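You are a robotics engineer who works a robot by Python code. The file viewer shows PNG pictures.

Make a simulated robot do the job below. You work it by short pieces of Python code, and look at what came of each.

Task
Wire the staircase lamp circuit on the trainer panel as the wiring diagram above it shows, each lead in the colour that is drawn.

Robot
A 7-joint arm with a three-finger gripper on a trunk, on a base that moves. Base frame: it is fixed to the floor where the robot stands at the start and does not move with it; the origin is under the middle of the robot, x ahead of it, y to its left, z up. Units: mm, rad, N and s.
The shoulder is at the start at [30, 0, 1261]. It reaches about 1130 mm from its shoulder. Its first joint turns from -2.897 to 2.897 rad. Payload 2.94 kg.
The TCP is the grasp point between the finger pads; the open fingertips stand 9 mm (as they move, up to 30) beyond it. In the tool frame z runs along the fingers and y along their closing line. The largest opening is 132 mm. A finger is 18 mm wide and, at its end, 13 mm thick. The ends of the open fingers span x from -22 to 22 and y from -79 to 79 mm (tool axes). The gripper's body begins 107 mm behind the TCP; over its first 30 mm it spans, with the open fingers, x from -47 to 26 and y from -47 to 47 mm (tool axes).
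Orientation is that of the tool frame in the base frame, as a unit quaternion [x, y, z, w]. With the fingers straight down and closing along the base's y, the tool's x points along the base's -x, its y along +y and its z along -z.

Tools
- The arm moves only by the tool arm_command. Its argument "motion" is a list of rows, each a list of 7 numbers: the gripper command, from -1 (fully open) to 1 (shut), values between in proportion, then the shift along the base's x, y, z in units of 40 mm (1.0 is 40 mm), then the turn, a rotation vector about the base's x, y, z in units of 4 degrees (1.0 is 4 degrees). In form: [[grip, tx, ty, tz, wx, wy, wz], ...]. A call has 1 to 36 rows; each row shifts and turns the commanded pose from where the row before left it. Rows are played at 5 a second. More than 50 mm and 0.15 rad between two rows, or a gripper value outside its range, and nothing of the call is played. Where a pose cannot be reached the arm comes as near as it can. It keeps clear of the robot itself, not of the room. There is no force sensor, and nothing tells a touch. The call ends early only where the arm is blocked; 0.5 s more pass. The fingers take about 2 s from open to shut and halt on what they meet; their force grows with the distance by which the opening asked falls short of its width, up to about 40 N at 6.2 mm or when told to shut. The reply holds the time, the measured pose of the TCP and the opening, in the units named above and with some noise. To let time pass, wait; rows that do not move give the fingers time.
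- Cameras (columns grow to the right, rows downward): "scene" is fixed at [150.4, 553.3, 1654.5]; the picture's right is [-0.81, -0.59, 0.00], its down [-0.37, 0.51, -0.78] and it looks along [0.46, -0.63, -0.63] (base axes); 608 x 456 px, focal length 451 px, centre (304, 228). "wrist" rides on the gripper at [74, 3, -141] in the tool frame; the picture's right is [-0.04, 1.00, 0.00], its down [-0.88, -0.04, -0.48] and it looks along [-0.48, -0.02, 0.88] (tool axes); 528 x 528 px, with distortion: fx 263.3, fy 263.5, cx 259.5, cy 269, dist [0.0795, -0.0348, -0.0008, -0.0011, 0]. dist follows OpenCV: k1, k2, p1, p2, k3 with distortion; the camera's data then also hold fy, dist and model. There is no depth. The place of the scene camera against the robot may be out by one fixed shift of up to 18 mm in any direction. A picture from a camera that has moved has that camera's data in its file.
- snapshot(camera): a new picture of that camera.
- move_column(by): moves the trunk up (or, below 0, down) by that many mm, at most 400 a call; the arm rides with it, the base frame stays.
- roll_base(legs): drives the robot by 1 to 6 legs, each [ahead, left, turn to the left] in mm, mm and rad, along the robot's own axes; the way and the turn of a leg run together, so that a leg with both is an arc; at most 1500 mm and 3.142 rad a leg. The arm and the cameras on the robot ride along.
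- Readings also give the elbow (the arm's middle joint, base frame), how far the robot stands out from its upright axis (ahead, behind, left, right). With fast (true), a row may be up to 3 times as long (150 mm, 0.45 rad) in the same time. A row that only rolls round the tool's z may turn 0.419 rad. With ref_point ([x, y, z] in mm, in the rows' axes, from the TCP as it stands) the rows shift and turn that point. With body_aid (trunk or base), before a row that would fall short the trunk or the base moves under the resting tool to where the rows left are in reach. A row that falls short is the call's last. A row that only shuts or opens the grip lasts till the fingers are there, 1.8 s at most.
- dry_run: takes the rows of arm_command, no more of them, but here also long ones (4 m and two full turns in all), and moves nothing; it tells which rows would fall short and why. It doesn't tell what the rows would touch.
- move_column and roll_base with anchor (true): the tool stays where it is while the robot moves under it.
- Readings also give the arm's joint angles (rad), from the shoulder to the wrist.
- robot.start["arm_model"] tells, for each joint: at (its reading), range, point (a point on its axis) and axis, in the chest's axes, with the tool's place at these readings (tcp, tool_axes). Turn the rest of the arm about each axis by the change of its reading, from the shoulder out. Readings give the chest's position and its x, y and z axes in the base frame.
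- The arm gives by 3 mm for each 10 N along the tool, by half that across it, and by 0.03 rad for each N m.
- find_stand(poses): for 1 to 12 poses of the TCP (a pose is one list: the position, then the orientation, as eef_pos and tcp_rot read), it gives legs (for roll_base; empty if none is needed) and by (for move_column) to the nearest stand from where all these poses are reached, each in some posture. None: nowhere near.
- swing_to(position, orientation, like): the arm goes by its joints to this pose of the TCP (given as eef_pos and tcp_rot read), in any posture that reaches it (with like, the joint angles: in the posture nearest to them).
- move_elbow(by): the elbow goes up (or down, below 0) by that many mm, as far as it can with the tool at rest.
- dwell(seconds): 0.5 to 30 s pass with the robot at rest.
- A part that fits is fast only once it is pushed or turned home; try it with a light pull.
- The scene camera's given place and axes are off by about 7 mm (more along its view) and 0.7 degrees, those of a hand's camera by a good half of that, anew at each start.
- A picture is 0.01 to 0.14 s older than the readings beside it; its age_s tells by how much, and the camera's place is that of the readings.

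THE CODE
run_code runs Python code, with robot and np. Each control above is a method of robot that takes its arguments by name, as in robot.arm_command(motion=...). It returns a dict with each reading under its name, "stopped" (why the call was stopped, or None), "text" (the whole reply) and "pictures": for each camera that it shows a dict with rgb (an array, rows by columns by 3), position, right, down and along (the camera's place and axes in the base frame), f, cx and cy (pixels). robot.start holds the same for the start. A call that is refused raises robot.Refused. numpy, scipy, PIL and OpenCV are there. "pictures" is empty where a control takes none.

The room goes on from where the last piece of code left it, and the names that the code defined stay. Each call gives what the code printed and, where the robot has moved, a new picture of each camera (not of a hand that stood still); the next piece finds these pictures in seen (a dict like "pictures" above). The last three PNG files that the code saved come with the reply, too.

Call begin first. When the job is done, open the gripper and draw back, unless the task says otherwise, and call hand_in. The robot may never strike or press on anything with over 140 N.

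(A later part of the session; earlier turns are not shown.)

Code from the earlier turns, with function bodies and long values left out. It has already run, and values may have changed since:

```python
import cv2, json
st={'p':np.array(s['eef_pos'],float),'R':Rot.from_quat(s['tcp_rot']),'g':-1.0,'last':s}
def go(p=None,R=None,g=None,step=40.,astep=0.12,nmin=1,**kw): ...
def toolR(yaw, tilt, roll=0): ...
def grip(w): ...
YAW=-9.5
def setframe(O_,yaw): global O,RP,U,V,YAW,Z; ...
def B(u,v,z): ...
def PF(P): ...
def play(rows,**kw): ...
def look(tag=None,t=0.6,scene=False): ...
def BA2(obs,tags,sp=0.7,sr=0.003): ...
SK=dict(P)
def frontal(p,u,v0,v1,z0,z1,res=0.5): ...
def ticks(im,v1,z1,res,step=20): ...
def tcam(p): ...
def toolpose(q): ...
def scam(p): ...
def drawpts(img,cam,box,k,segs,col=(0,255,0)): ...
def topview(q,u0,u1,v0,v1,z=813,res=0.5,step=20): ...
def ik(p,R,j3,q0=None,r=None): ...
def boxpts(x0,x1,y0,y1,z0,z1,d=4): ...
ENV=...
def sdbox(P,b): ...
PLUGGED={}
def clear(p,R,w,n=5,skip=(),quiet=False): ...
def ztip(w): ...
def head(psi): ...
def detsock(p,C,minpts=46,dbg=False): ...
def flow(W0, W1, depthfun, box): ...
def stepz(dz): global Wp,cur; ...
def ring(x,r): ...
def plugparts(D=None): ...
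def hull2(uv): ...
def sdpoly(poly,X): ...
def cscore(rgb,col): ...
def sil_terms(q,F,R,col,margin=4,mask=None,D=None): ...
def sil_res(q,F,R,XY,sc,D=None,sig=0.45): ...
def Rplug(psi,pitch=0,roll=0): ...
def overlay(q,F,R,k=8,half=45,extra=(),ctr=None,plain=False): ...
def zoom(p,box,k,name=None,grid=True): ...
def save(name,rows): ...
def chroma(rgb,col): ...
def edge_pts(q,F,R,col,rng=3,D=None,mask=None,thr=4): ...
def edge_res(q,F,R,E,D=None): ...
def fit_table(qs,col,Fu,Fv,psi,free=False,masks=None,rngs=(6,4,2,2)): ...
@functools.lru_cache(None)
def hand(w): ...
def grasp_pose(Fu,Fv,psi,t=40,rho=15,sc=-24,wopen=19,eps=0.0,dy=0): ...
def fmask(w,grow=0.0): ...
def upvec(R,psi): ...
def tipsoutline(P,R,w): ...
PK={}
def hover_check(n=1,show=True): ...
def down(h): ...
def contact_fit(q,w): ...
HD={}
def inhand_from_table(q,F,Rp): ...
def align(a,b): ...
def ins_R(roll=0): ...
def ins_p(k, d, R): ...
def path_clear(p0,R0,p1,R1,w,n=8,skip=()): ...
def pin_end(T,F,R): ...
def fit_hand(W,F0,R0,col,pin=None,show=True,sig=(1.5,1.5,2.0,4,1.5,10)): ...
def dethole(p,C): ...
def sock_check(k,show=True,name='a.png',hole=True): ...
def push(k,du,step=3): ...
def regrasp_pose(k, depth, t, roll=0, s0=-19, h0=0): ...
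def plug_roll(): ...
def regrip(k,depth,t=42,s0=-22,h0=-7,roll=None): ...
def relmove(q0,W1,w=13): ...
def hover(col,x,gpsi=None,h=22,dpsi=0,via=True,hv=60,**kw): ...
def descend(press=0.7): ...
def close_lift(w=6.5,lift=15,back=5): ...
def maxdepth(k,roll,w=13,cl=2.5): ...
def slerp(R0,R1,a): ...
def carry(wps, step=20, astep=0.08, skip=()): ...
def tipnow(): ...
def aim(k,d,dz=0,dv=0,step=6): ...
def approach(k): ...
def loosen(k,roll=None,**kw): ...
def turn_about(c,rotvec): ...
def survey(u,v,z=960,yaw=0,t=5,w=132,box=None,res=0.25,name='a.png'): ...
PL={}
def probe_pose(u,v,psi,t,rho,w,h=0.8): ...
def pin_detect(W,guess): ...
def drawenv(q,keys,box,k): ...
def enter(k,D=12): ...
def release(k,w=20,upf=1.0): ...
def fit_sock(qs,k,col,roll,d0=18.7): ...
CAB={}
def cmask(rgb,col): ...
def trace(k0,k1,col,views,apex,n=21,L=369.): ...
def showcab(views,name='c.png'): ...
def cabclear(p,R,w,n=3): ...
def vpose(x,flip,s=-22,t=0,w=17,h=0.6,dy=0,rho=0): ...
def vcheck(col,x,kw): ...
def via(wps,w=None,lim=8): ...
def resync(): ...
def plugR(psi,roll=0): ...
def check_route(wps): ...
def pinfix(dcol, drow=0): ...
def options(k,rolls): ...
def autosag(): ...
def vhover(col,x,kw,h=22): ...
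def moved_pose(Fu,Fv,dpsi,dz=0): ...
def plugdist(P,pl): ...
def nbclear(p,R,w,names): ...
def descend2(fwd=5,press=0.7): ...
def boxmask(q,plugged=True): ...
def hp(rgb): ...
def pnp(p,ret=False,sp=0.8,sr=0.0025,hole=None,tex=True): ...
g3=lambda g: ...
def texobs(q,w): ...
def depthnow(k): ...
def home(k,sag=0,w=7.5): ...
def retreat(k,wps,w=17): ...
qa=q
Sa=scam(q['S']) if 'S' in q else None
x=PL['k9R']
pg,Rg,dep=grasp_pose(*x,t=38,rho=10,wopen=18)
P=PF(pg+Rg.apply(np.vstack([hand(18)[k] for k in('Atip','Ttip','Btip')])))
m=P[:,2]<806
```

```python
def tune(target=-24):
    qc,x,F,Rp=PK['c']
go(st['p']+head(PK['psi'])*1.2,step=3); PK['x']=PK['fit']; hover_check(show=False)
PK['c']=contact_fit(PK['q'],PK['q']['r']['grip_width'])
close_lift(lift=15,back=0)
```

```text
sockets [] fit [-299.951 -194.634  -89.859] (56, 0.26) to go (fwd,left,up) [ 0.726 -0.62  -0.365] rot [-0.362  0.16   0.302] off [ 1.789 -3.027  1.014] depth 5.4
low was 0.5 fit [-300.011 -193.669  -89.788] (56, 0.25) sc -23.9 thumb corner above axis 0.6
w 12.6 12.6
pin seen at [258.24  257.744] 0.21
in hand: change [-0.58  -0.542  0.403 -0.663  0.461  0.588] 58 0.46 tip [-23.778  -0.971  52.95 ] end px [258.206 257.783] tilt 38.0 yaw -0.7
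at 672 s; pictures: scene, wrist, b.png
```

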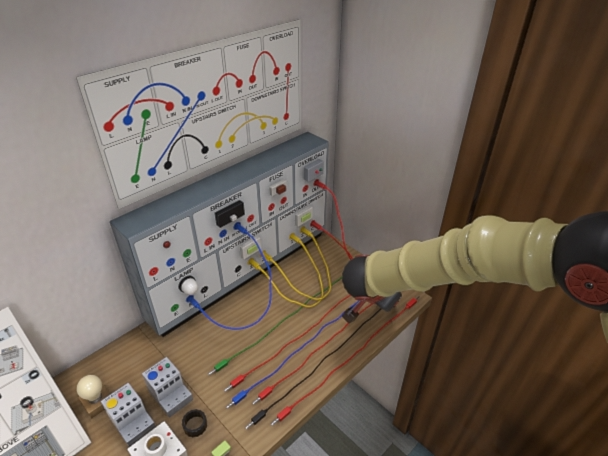

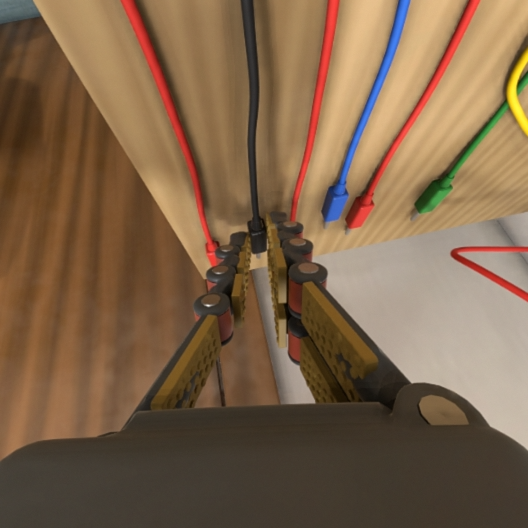

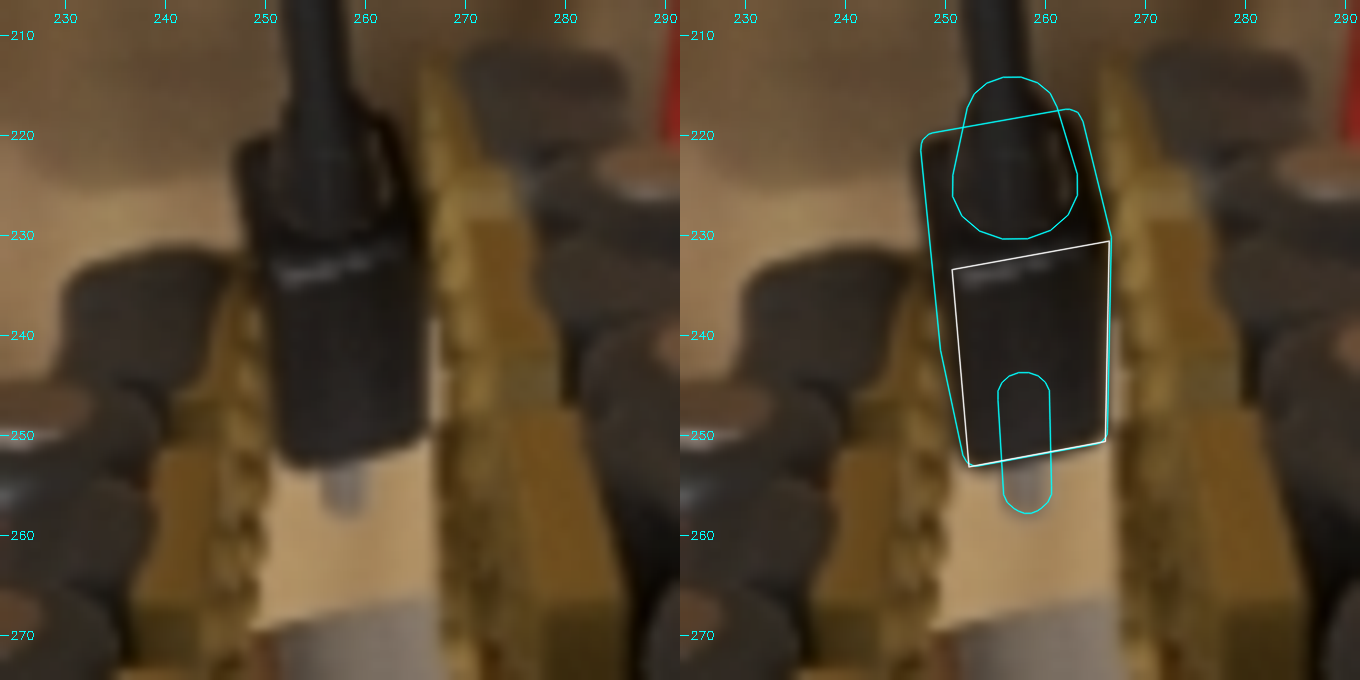

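```python
from scipy.spatial import cKDTree
def mkfast(w=13):
    global FT,FP
    P=np.vstack([np.vstack([P[:-1]+(P[1:]-P[:-1])*a for a in np.linspace(0,1,6)]) for P in CAB.values()]+[SK[k]-U*np.linspace(0,38,10)[:,None] for k in PLUGGED]); FT=cKDTree(P)
    h=hand(w); FP=np.vstack([v[::4] if k not in('box','cam') else v for k,v in h.items()]+[HD['tip']-HD['ax']*np.linspace(0,56,15)[:,None]])
def fast(tip,psi,roll,pitch=0):
    R=plugR(psi,roll); p=B(*tip)-R.apply(HD['tip']); return FT.query(p+R.apply(FP),distance_upper_bound=60)[0].clip(0,60).min()
def optroute(X0,fixed=(0,-1),cap=28,iters=900,seed=0,wl=0.02):
    # rows: u,v,z,psi,roll ; hill climbing on the cable clearance along the polyline
    rng=np.random.default_rng(seed); X=np.array(X0,float); n=len(X); fx=[f%n for f in fixed]; sc=np.array([1,1,1,1.5,1.2])
    def seg(a,b):
        c=[fast(x[:3],x[3],x[4]) for x in (a+(b-a)*t for t in (0.25,0.5,0.75,1))]
        return sum(max(0,cap-v)**2 for v in c)*0.05+wl*np.sum(((b-a)*sc)**2)/10
    S=[seg(X[i],X[i+1]) for i in range(n-1)]
    for it in range(iters):
        i=rng.integers(n)
        if i in fx: continue
        y=X[i]+rng.normal(size=5)*rng.choice([3,8])*[0.3,1,1,0.7,0.7]; y[2]=max(y[2],850); y[0]=min(y[0],-30)
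        s0,s1=seg(X[i-1],y),seg(y,X[i+1])
        if s0+s1<S[i-1]+S[i]: X[i]=y;S[i-1],S[i]=s0,s1
    return X
def W_(X): return [(tuple(np.round(x[:3],1)),plugR(x[3],x[4])) for x in X]
mkfast(); import time; t0=time.time(); options('UC',[-55,-48,-42])
for ro in (-55,-48,-42): print(ro,[round(fast((u,51.7,875.8),0,ro)) for u in (-40,-28,-20,-13,-5,12)])
print(time.time()-t0, tipnow())
```

```text
-55 15.1 [(33, 'palm', 'LN-BNO'), (34, 'Ttip', 'U1-D1')] [(11, 'A', 'LN-BNO')]
-48 15.1 [(32, 'Ttip', 'U1-D1'), (40, 'Atip', 'U1-D1')] [(14, 'A', 'LN-BNO')]
-42 15.1 [(30, 'Ttip', 'U1-D1'), (35, 'palm', 'LN-BNO')] [(10, 'T', 'LN-BNO')]
-55 [19, 26, 30, 33, 34, 34]
-48 [19, 27, 32, 32, 32, 32]
-42 [14, 22, 25, 29, 30, 30]
1.8035759925842285 [-302.234 -209.066  821.217]
at 672 s; pictures: none, as the robot has not moved
```

```python
t0=time.time()
X0=[(-215,60,1010,-25,-20),(-170,125,965,-20,-40),(-120,115,925,-20,-48),(-80,85,897,-15,-48),(-50,62,882,-8,-48),(-28,51.7,875.8,0,-48)]
X=optroute(X0,iters=250); print(X.round(), time.time()-t0)
wps=[((-295,-185,870),plugR(-82,8)),((-275,-110,945),plugR(-62,0)),((-245,-20,995),plugR(-42,-10))]+W_(X)
check_route(wps)
for tip,R in wps: print(round(np.linalg.norm(B(*tip)-R.apply(HD['ax'])*56-B(-299.5,221,807))),end=' ')
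```

```text
[[-215.   60. 1010.  -25.  -20.]
 [-161.   73.  980.  -21.  -33.]
 [-119.   89.  950.  -22.  -45.]
 [ -79.   88.  913.  -17.  -49.]
 [ -51.   75.  890.   -8.  -48.]
 [ -28.   52.  876.    0.  -48.]] 5.652491569519043
(-295, -185, 870) 14.6 (104, 'Btip', 'DC-OO')
(-275, -110, 945) 62.8 (104, 'Btip', 'DC-OO')
(-245, -20, 995) 136.8 (137, 'Btip', 'DC-OO')
(np.float64(-215.0), np.float64(60.0), np.float64(1010.0)) 183.5 (120, 'Btip', 'LN-BNO')
(np.float64(-161.5), np.float64(73.5), np.float64(980.3)) 140.7 (72, 'Btip', 'LN-BNO')
(np.float64(-118.7), np.float64(89.4), np.float64(950.1)) 106.2 (42, 'Atip', 'LN-BNO')
(np.float64(-79.2), np.float64(87.7), np.float64(913.3)) 71.1 (26, 'Ttip', 'LN-BNO')
(np.float64(-51.1), np.float64(75.2), np.float64(889.9)) 65.0 (30, 'Ttip', 'LN-BNO')
(np.float64(-28.0), np.float64(51.7), np.float64(875.8)) 35.4 (26, 'T', 'LN-BNO')
356 314 277 247 231 222 230 251 283
at 672 s; pictures: none, as the robot has not moved
```

```python
wps=[((-295,-185,870),plugR(-82,8)),((-270,-115,955),plugR(-62,0)),((-225,-35,1010),plugR(-42,-10)),((-185,45,1015),plugR(-27,-22))]+W_(X[1:])
def scrop(S,box=(130,200,450,456),k=2): return cv2.resize(np.ascontiguousarray(S['rgb'][box[1]:box[3],box[0]:box[2]]),None,fx=k,fy=k,interpolation=cv2.INTER_CUBIC)
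carry(wps[:3],step=18); S1=look(scene=True)['S']
carry(wps[3:5],step=15); S2=look(scene=True)['S']
save('c.png',[[scrop(S1),scrop(S2)]])
```

```text
path [14.6, 62.8, 146.8]
[-0.075, 0.012, 0.302, 1.648, -0.747, 1.021, 1.251] 12.6
path [152.5, 140.7]
[-0.274, 0.246, 0.298, 1.484, -0.934, 1.157, 1.021] 12.6
at 679 s; pictures: scene, wrist, c.png
```

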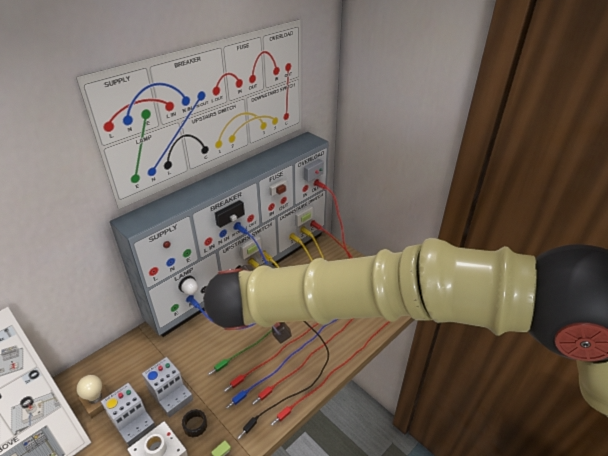

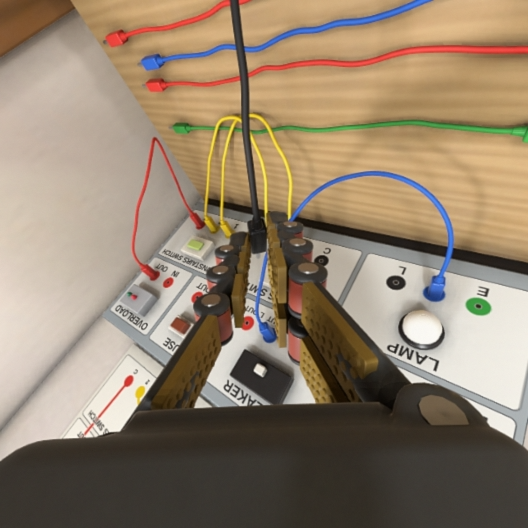

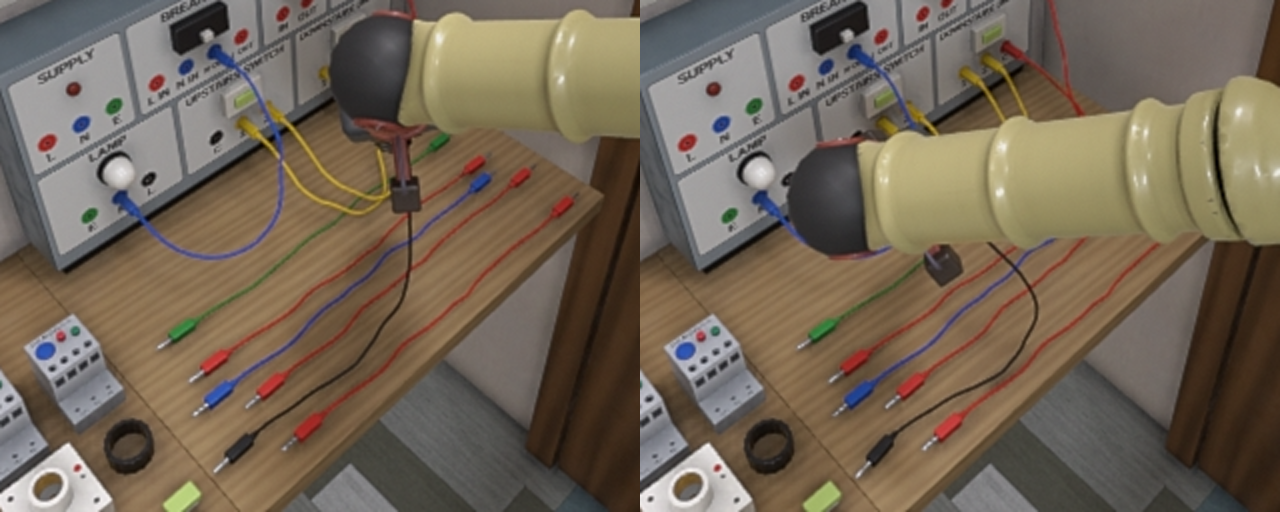

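```python
carry(wps[5:7],step=12); W1=look(scene=True); S1=W1['S']
carry(wps[7:],step=10)
HD['k']='UC'; sock_check('UC')
save('c.png',[[scrop(S1),np.ascontiguousarray(W1['rgb'][:512])]])
```

```text
path [106.2, 71.1]
[-0.29, 0.555, 0.293, 1.257, -1.108, 1.257, 0.932] 12.6
path [65.0, 35.4]
[-0.166, 0.457, 0.384, 1.391, -1.337, 0.881, 0.934] 12.6
BLO,FI,FO,UC,tex45(0.06) | tip-socket [-26.83  -2.69  -0.47] axis [-0.3 -0.2] tip off [ 1.2 -2.7 -0.5] w 12.6
at 685 s; pictures: scene, wrist, a.png, c.png
```

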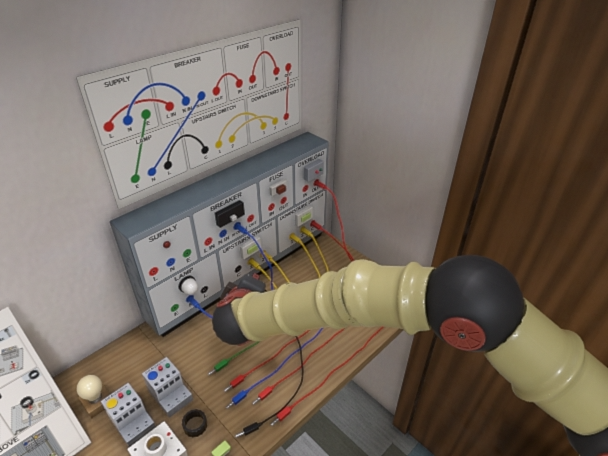

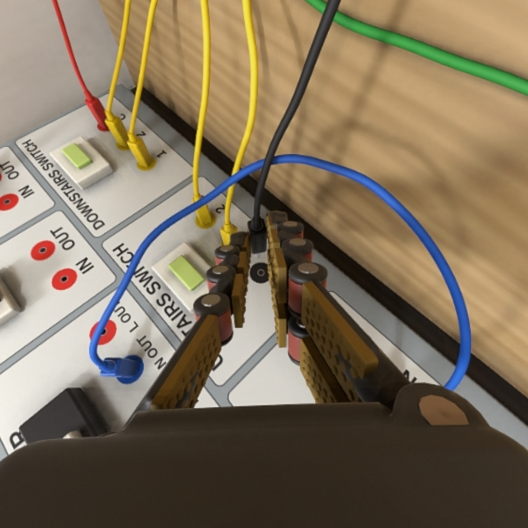

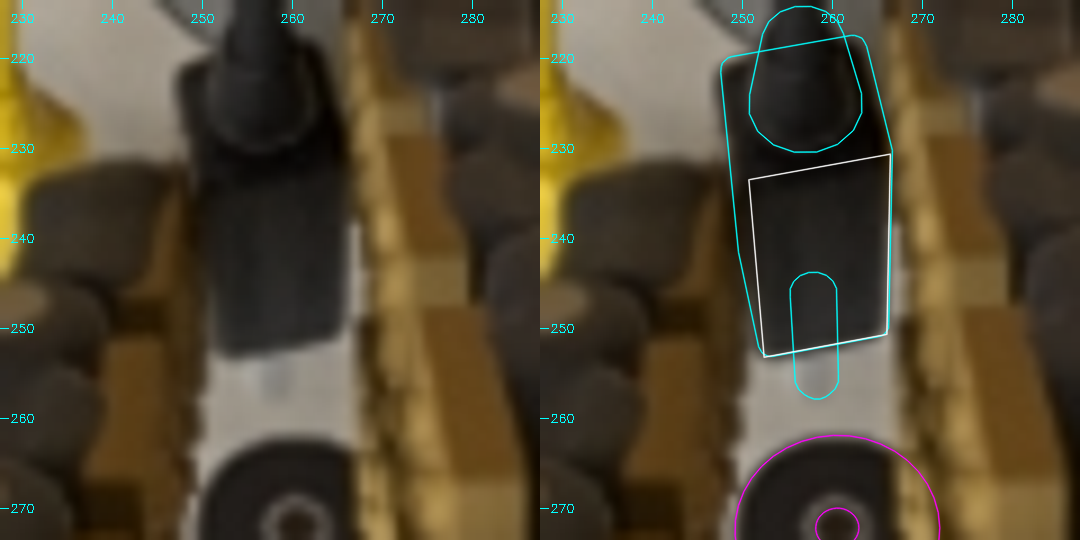

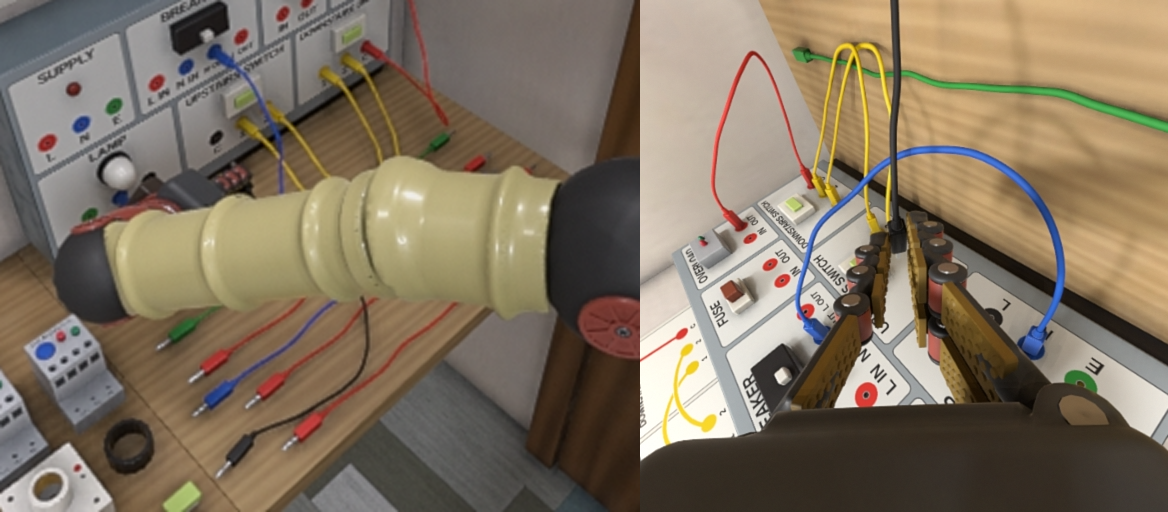

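```python
W=look(scene=True)
save('c.png',[[cv2.resize(np.ascontiguousarray(W['rgb'][100:240,210:350]),None,fx=5,fy=5,interpolation=cv2.INTER_CUBIC),cv2.resize(np.ascontiguousarray(W1['rgb'][100:240,190:330]),None,fx=5,fy=5,interpolation=cv2.INTER_CUBIC)]])
q=pnp(W); print(PF(q['position']))
showcab([q,scam(W['S'])],name='b.png')
```

```text
[-222.468  122.282  939.848]
at 686 s; pictures: scene, wrist, c.png, b.png
```

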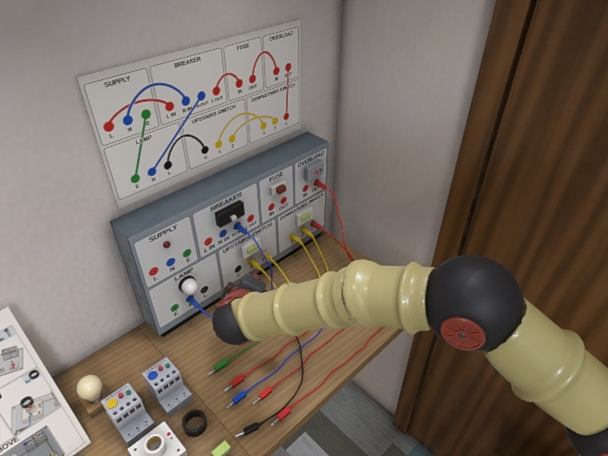

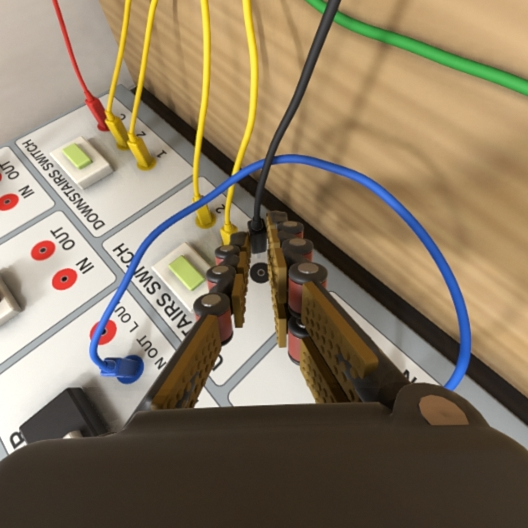

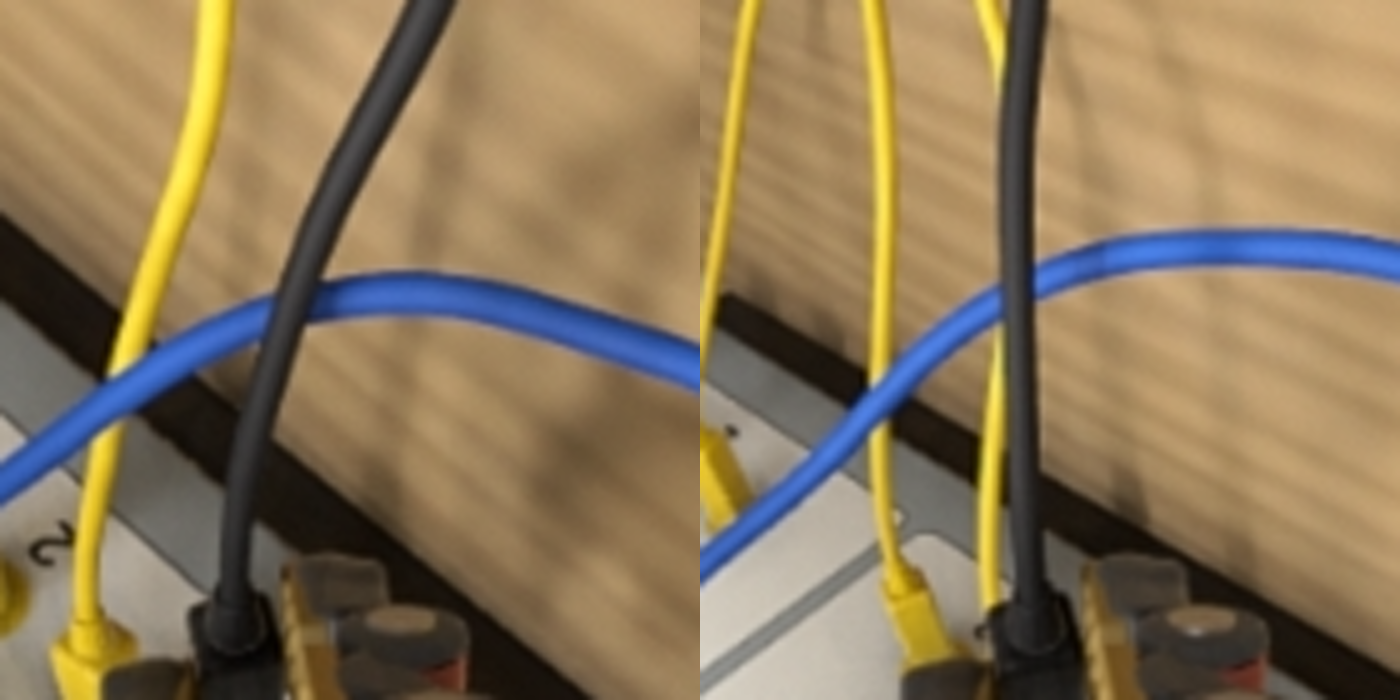

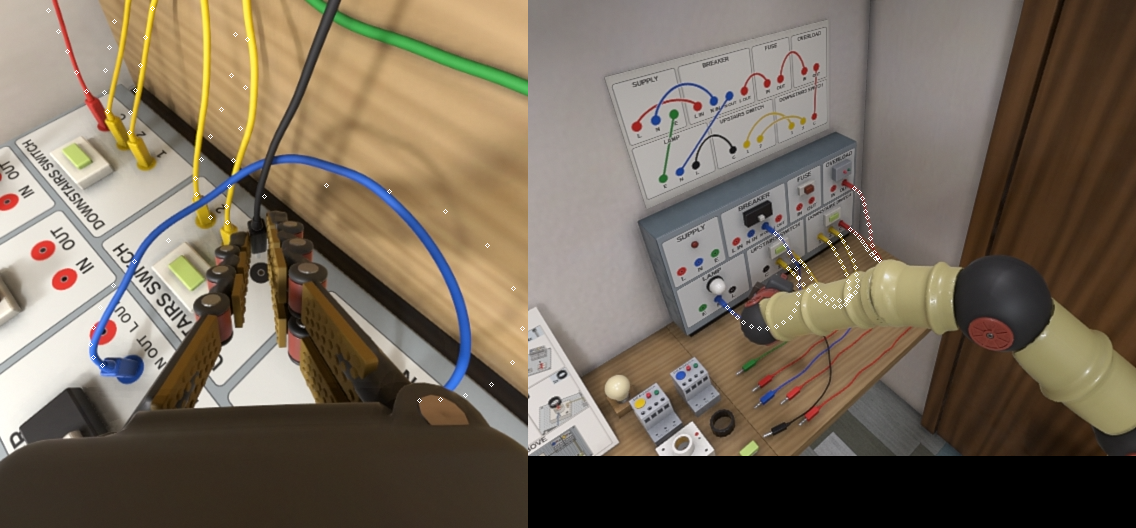

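```python
pinfix(-0.1,0.3); approach('UC')
```

```text
BLO,FI,FO,UC,tex55(0.07) | tip-socket [-13.23   0.49   0.73] axis [-0.3 -0.2] tip off [ 0.9 -2.2  0.2] w 12.6
FI,FO,tex63(0.07) | tip-socket [-8.18  0.04 -0.31] axis [-0.3 -0.2] tip off [ 0.8 -2.2 -0.1] w 12.6
BLO,FI,FO,tex65(0.07) | tip-socket [-3.05 -0.29  0.02] axis [-0.3 -0.2] tip off [ 0.7 -2.5 -0.1] w 12.6
at 690 s; pictures: scene, wrist, a.png
```

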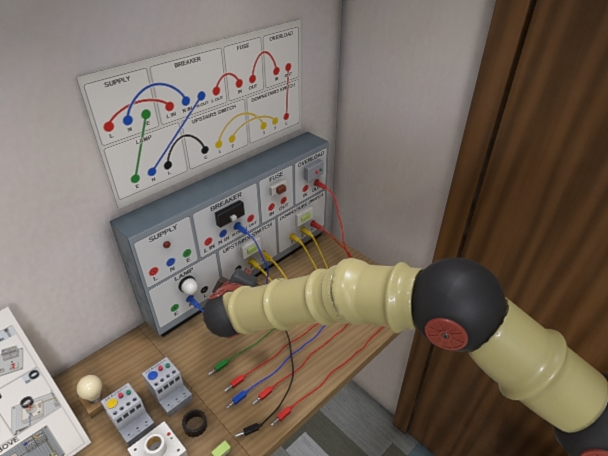

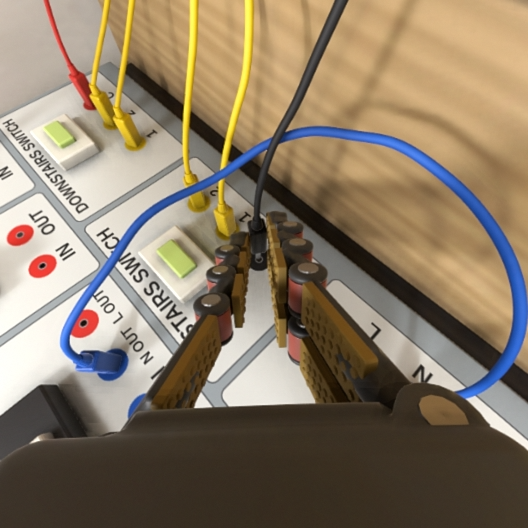

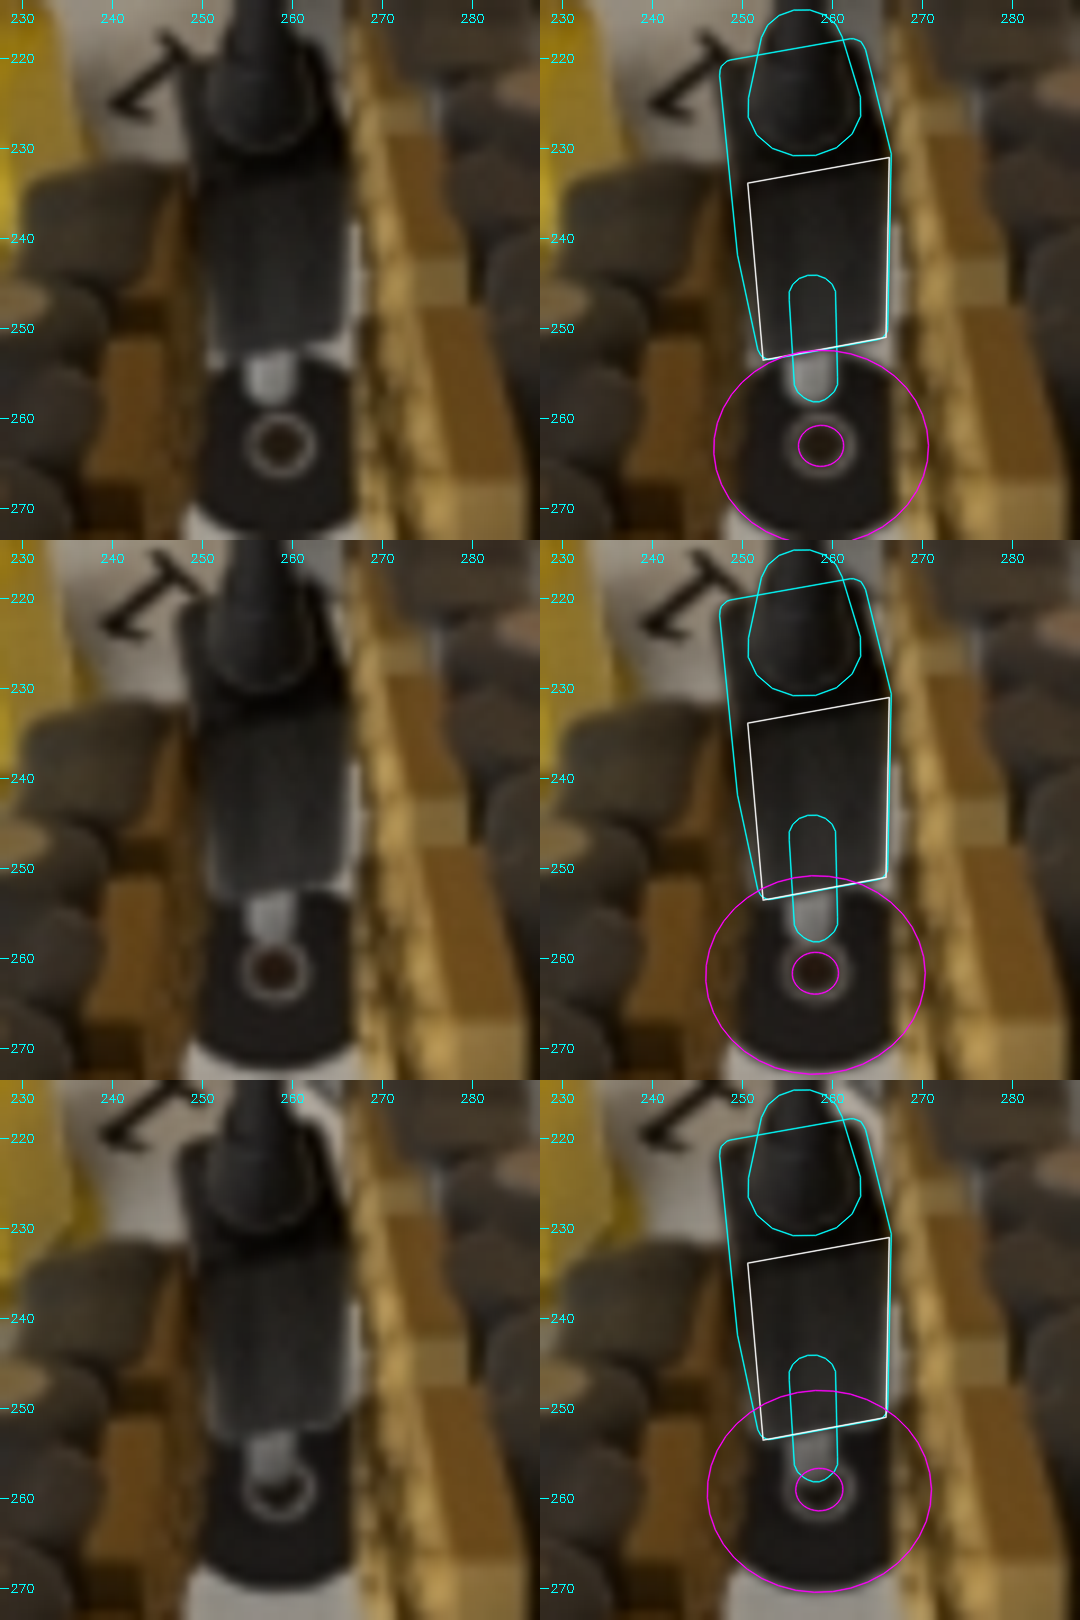

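```python
pinfix(-0.45,0.3); print(HD['e']); ok=enter('UC',12); print(ok,HD['e'],plug_roll())
for ro in (-58,-54,-50):
    p,R=regrasp_pose('UC',18.7,42,ro,-22,-7); print(ro,end=' '); clear(p,R,11,2); 
    p,R=regrasp_pose('UC',11.3,42,ro,-22,-7); clear(p,R,18,2); print(cabclear(p,R,18,2))
```

```text
[-2.953 -0.383  0.446]
FI,FO,tex70(0.07) | tip-socket [ 1.35 -0.59  0.56] axis [-0.3 -0.1] tip off [ 1.1 -3.   0.5] w 12.6
BLO,FI,tex70(0.06) | tip-socket [4.15 0.08 0.22] axis [-0.1 -0.3] tip off [ 0.4 -2.4  0.2] w 12.4
BLO,FI,tex73(0.06) | tip-socket [6.45 0.04 0.37] axis [-0.3 -0.4] tip off [-0.8 -2.4  0.3] w 12.4
BLO,FI,tex76(0.06) | tip-socket [10.57  0.07  0.52] axis [-0.1 -0.3] tip off [-0.2 -2.4  0.5] w 12.4
BLO,FI,tex76(0.08) | tip-socket [11.43  0.1   0.53] axis [-0.2 -0.5] tip off [-0.8 -2.4  0.5] w 12.4
True [11.434  0.098  0.53 ] -57.64828852409132
-58 clear: [(5.7, 'Btip', 'panel'), (12.3, 'Ttip', 'U1')]
clear: [(10.6, 'Ttip', 'U1'), (12.4, 'Btip', 'panel')]
[(16, 'palm', 'LN-BNO'), (20, 'Ttip', 'U1-D1')]
-54 clear: [(5.7, 'Btip', 'panel'), (11.6, 'Ttip', 'U1')]
clear: [(9.3, 'Ttip', 'U1'), (12.4, 'Btip', 'panel')]
[(19, 'Ttip', 'U1-D1'), (21, 'palm', 'LN-BNO')]
-50 clear: [(5.7, 'Btip', 'panel'), (11.1, 'Ttip', 'U1')]
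clear: [(8.4, 'Ttip', 'U1'), (12.4, 'Btip', 'panel')]
[(17, 'Ttip', 'U1-D1'), (25, 'palm', 'LN-BNO')]
at 697 s; pictures: scene, wrist, b.png
```

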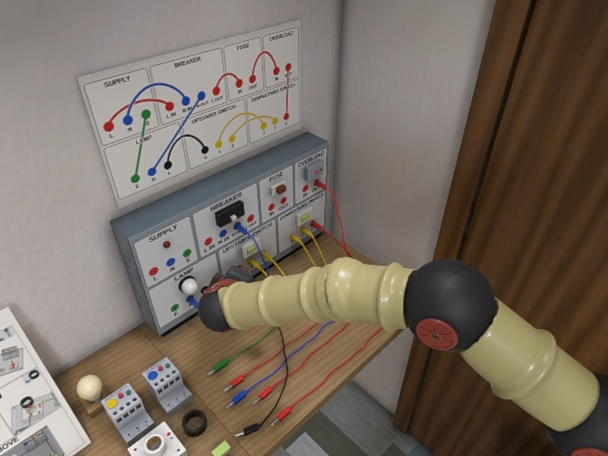

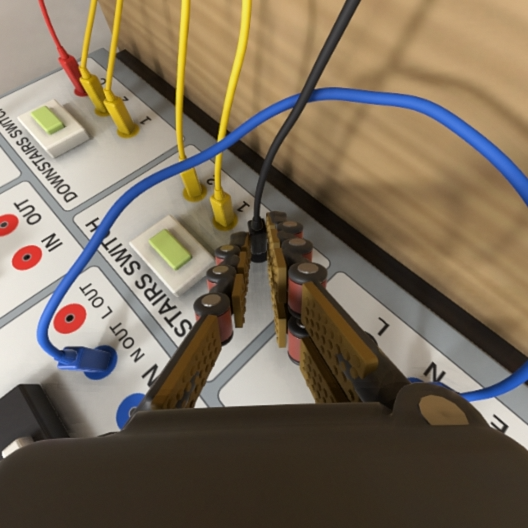

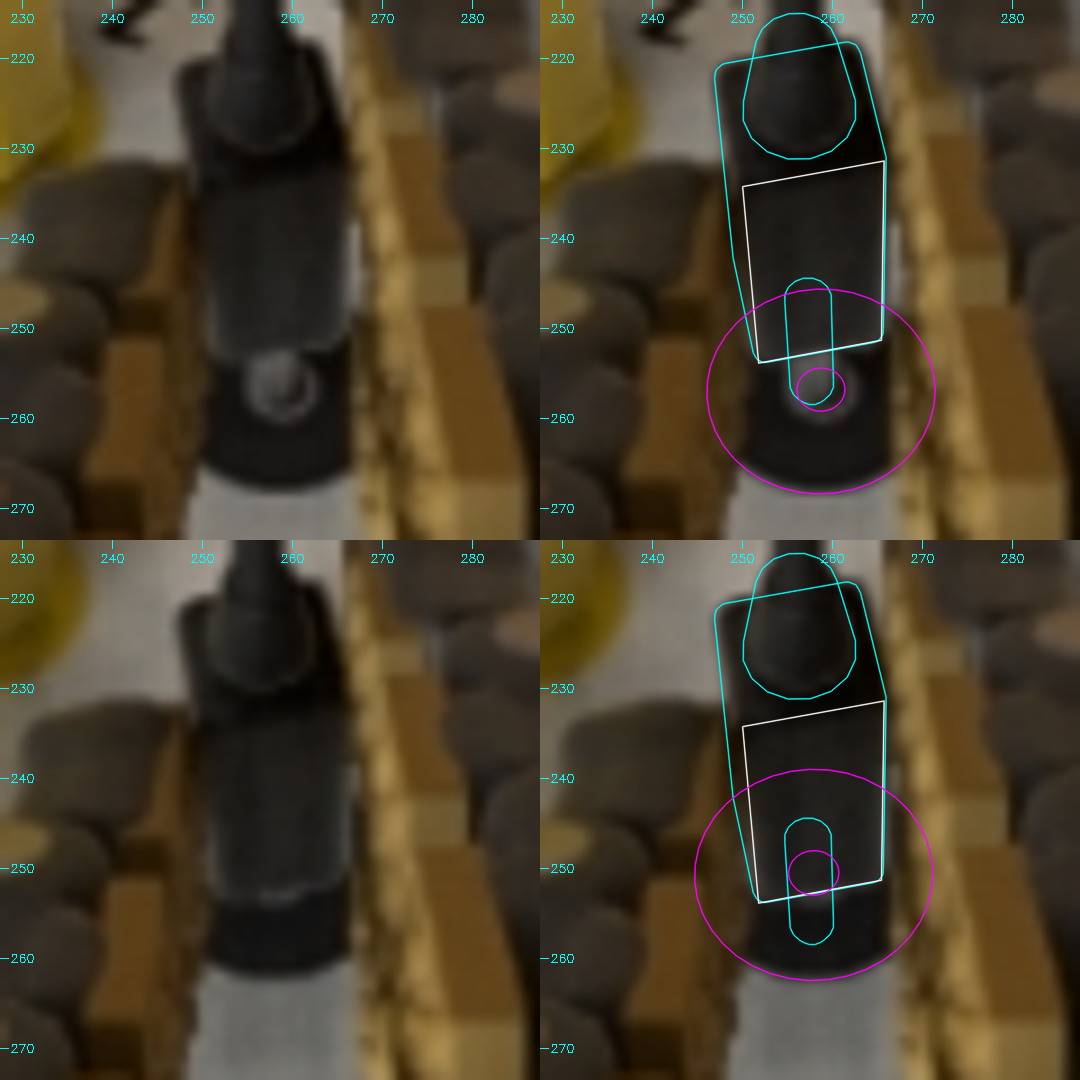

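```python
loosen('UC',roll=-53)
```

```text
BLO,FI,tex75(0.06) | tip-socket [11.1  -0.13  0.91] axis [-0.1  0.1] tip off [ 0.4 -2.6  0.8] w 18.2
roll -53 clear: [(5.7, 'Btip', 'panel'), (11.5, 'Ttip', 'U1'), (15.3, 'Ttip', 'panel'), (16.5, 'Ttip', 'swU')]
BLO,FI,FO,tex63(0.07) | tip-socket [11.91  0.37  0.36] axis [-0.2 -0.2] tip off [ 0.9 -2.3  1.2] w 18.2
at 701 s; pictures: scene, wrist, a.png
```

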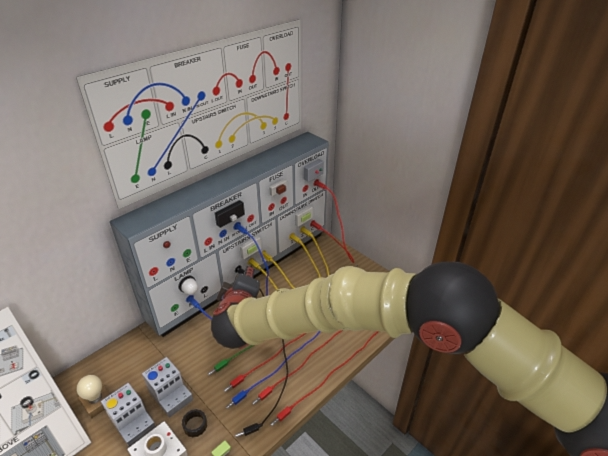

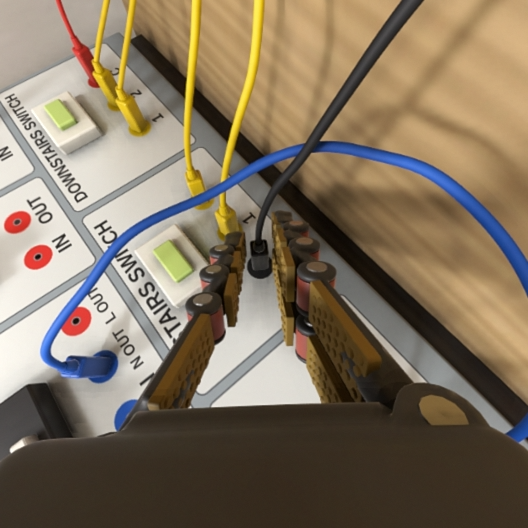

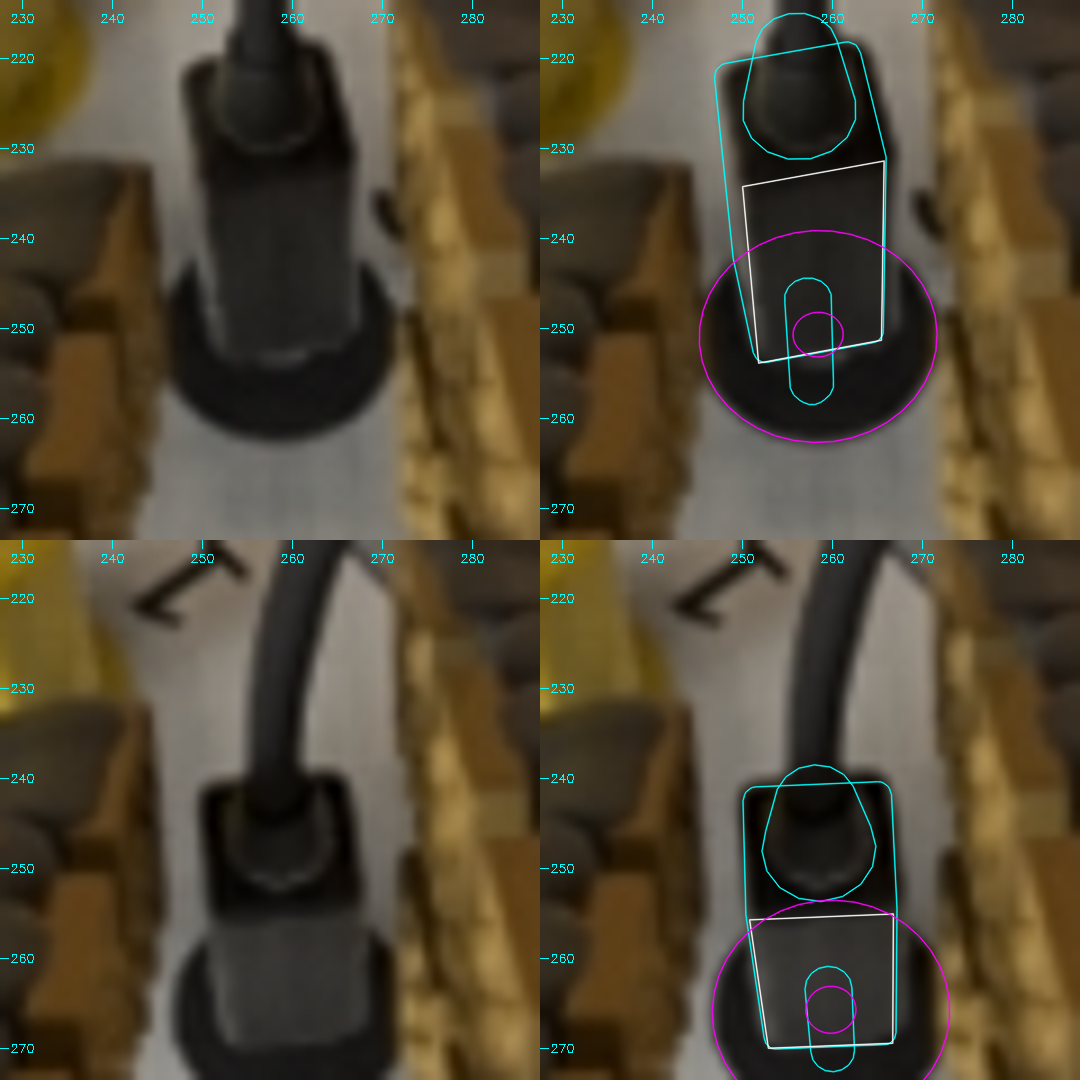

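```python
print(home('UC',sag=0))
```

```text
BLO,FI,FO,tex65(0.05) | tip-socket [11.18 -0.22  0.18] axis [-0.2 -0.1] tip off [ 0.1 -2.5  1.4] w 11.8
BLO,FI,tex71(0.05) | tip-socket [17.4  -0.09 -0.2 ] axis [-0.5 -0.2] tip off [-5.7 -2.3  1. ] w 11.8
push log (asked, moved) [(3.0, 0.8), (6.0, 4.0), (8.0, 5.4), (10.0, 6.3), (12.0, 6.3)] depth 11.0 -> 17.3 pull moved 0.07 after 0.23 ['BLO', 'FI', 'FO', 'tex66(0.06)']
True
at 713 s; pictures: scene, wrist, b.png
```

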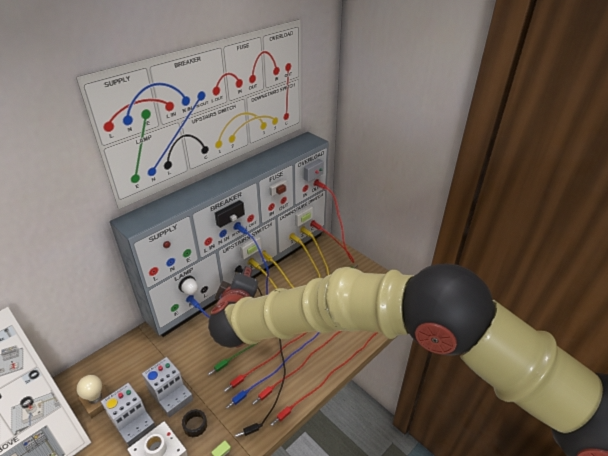

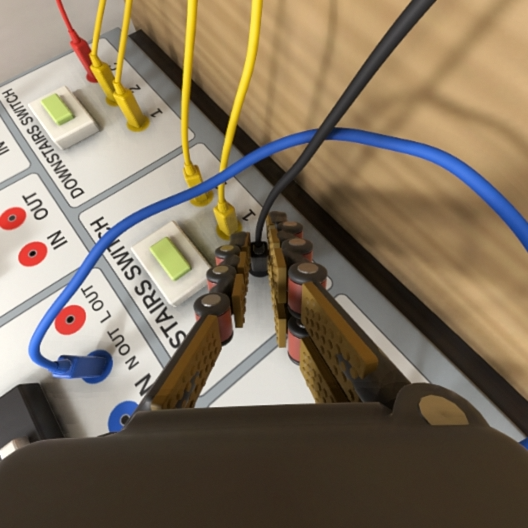

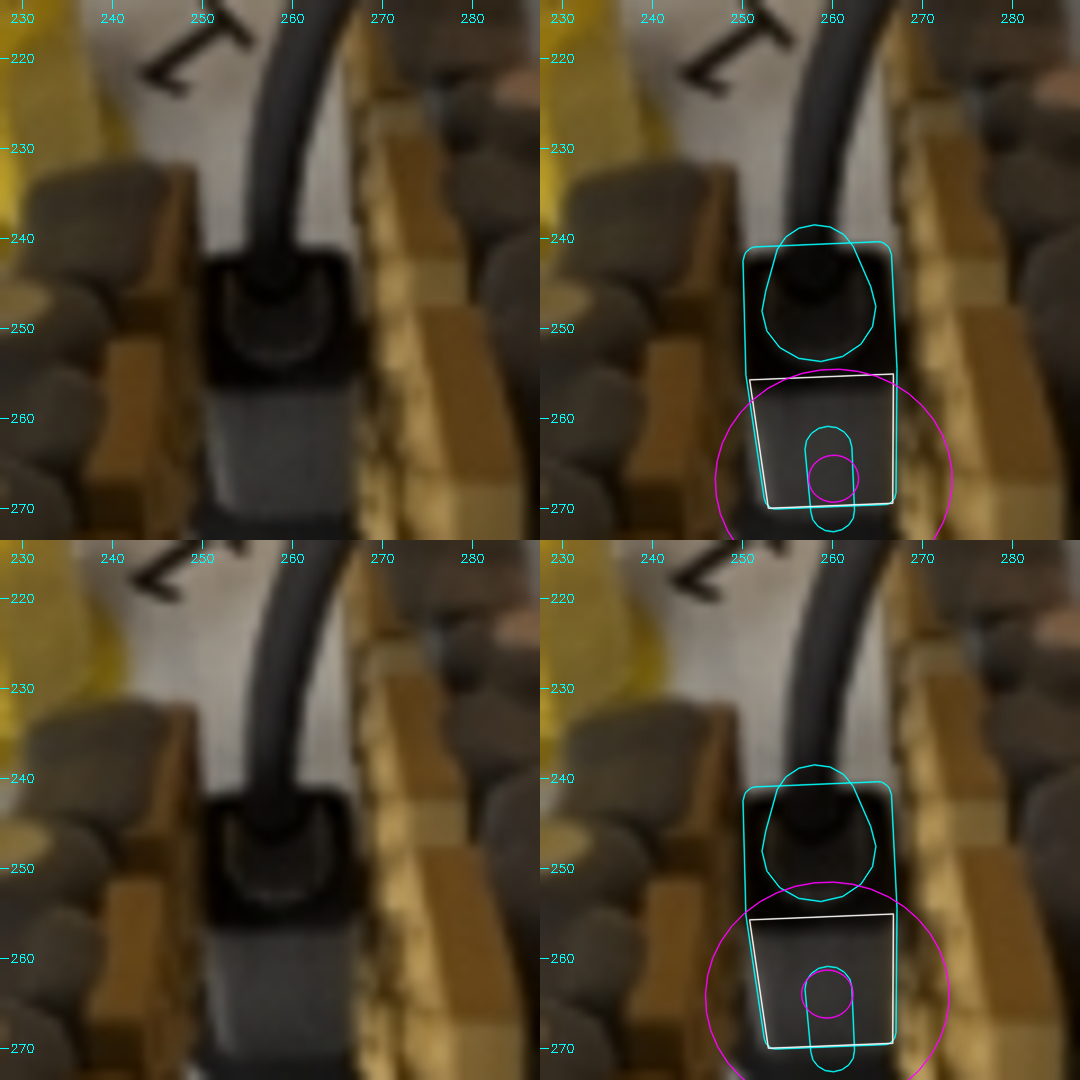

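```python
rows=retreat('UC',[(-13,10,8),(-32,30,28),(-60,52,65),(-95,65,115)],w=19)
grip(19); play(rows)
via([((-215,170,1010),toolR(YAW,22,-15))],19)
q=survey(-255,170,985,yaw=0,t=12,w=132,box=(-380,-120,40,380),res=0.35)
qa=q; Sa=scam(q['S'])
```

```text
(-13, 10, 8) 9.3 (23, 'Ttip', 'U1-D1')
(-32, 30, 28) 22.9 (34, 'A', 'LN-BNO')
(-60, 52, 65) 43.3 (36, 'T', 'LN-BNO')
(-95, 65, 115) 65.0 (36, 'Ttip', 'LN-BNO')
via [90.1]
['LE', 'LL']
at 722 s; pictures: scene, wrist, a.png
```

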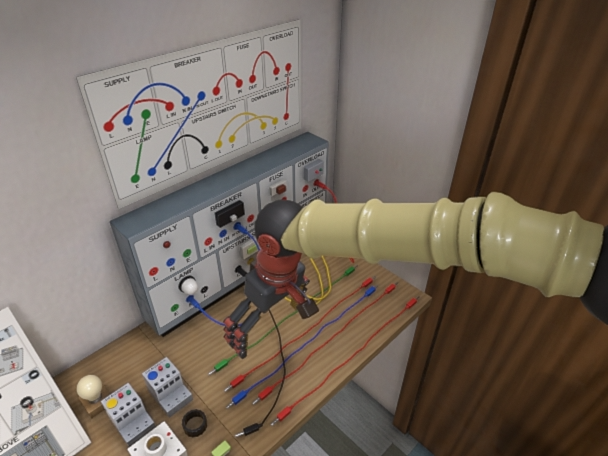

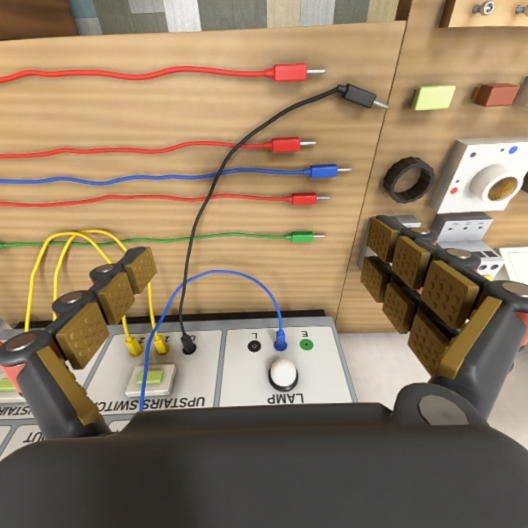

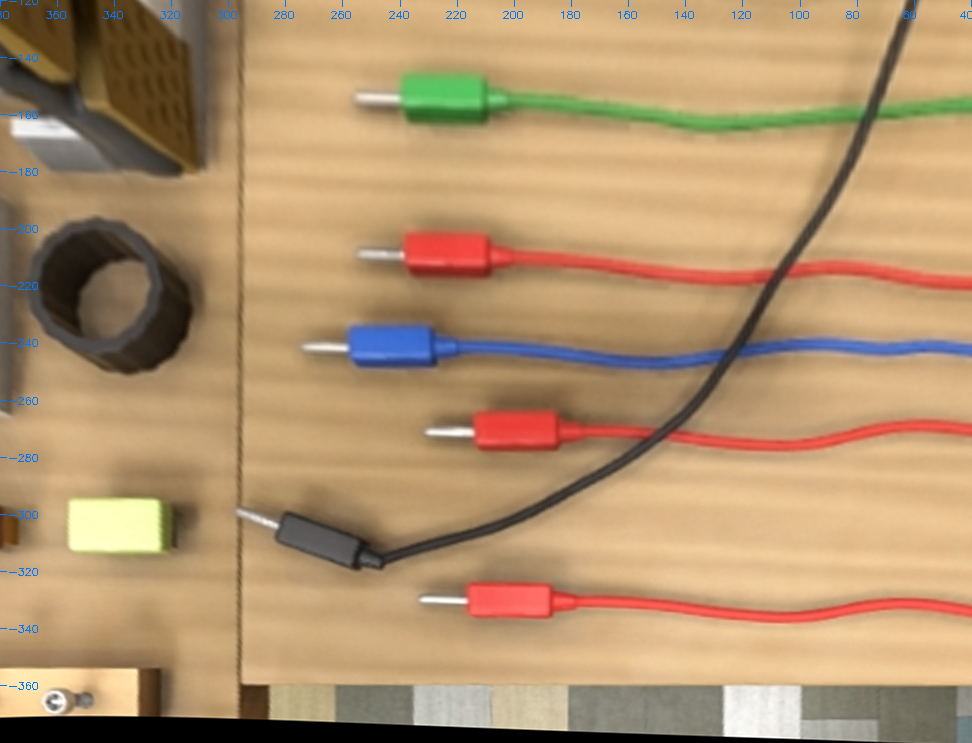

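```python
ENV['rocker']=(-316,-291,316,460,790,830); ENV['board']=(-420,-351,320,460,790,850)
x,F,Rp,e=fit_table([q],'black',-302,282,70,masks=[fmask(131)]); print(x,e); PL['k9L']=tuple(x)
for n,c in (('r6L','red'),('b7L','blue'),('r8L','red'),('r10L','red'),('g4L','green')):
    xx,F_,Rp_,e=fit_table([q],c,*PL[n],masks=[fmask(131)]); print(n,xx,e); PL[n]=tuple(xx)
pg,Rg,dep=grasp_pose(*x,t=38,rho=10,wopen=19); print(nbclear(pg,Rg,19,['r8L','r10L','b7L']),cabclear(pg,Rg,19,1))
grip(19)
via([((-300,220,935),toolR(YAW+45,28,5))],19)
hover('black',tuple(x),t=38,rho=10,sc=-24,wopen=19,h=16,via=True)
```

```text
[-303.941  282.626   70.969] (56, 0.65)
r6L [-206.978  238.428   88.841] (44, 0.18)
b7L [-239.762  257.951   90.443] (48, 0.12)
r8L [-269.826  214.176   90.456] (50, 0.07)
r10L [-329.463  216.792   89.016] (61, 0.49)
g4L [-151.635  239.523   88.894] (39, 0.22)
[(9.1, 'Atip', 'r10L'), (11.1, 'A', 'r10L'), (20.8, 'T', 'r8L'), (23.5, 'Ttip', 'r8L')] [(129, 'palm', 'LN-BNO')]
via [96.0]
clear: [(26.7, 'Btip', 'rocker'), (42.3, 'Btip', 'board'), (43.5, 'B', 'rocker'), (45.7, 'Ttip', 'rocker'), (47.0, 'Atip', 'rocker')]
path [np.float64(15.756924048195287), 96.0, 91.6, 87.2, 82.4, 77.9, 73.8, 69.3, 63.0, 56.8, 56.8, 45.1, 30.4, 15.8]
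[0.049, 0.124, 0.567, 1.641, 0.929, 0.876, -1.707] 19.0
sockets [] fit [-305.141  280.598   69.685] (59, 0.2) to go (fwd,left,up) [  2.522   1.305 -18.113] rot [ 0.2    0.055 -1.226] off [-1.283 -4.874  1.854] depth 5.4
at 728 s; pictures: scene, wrist, a.png
```

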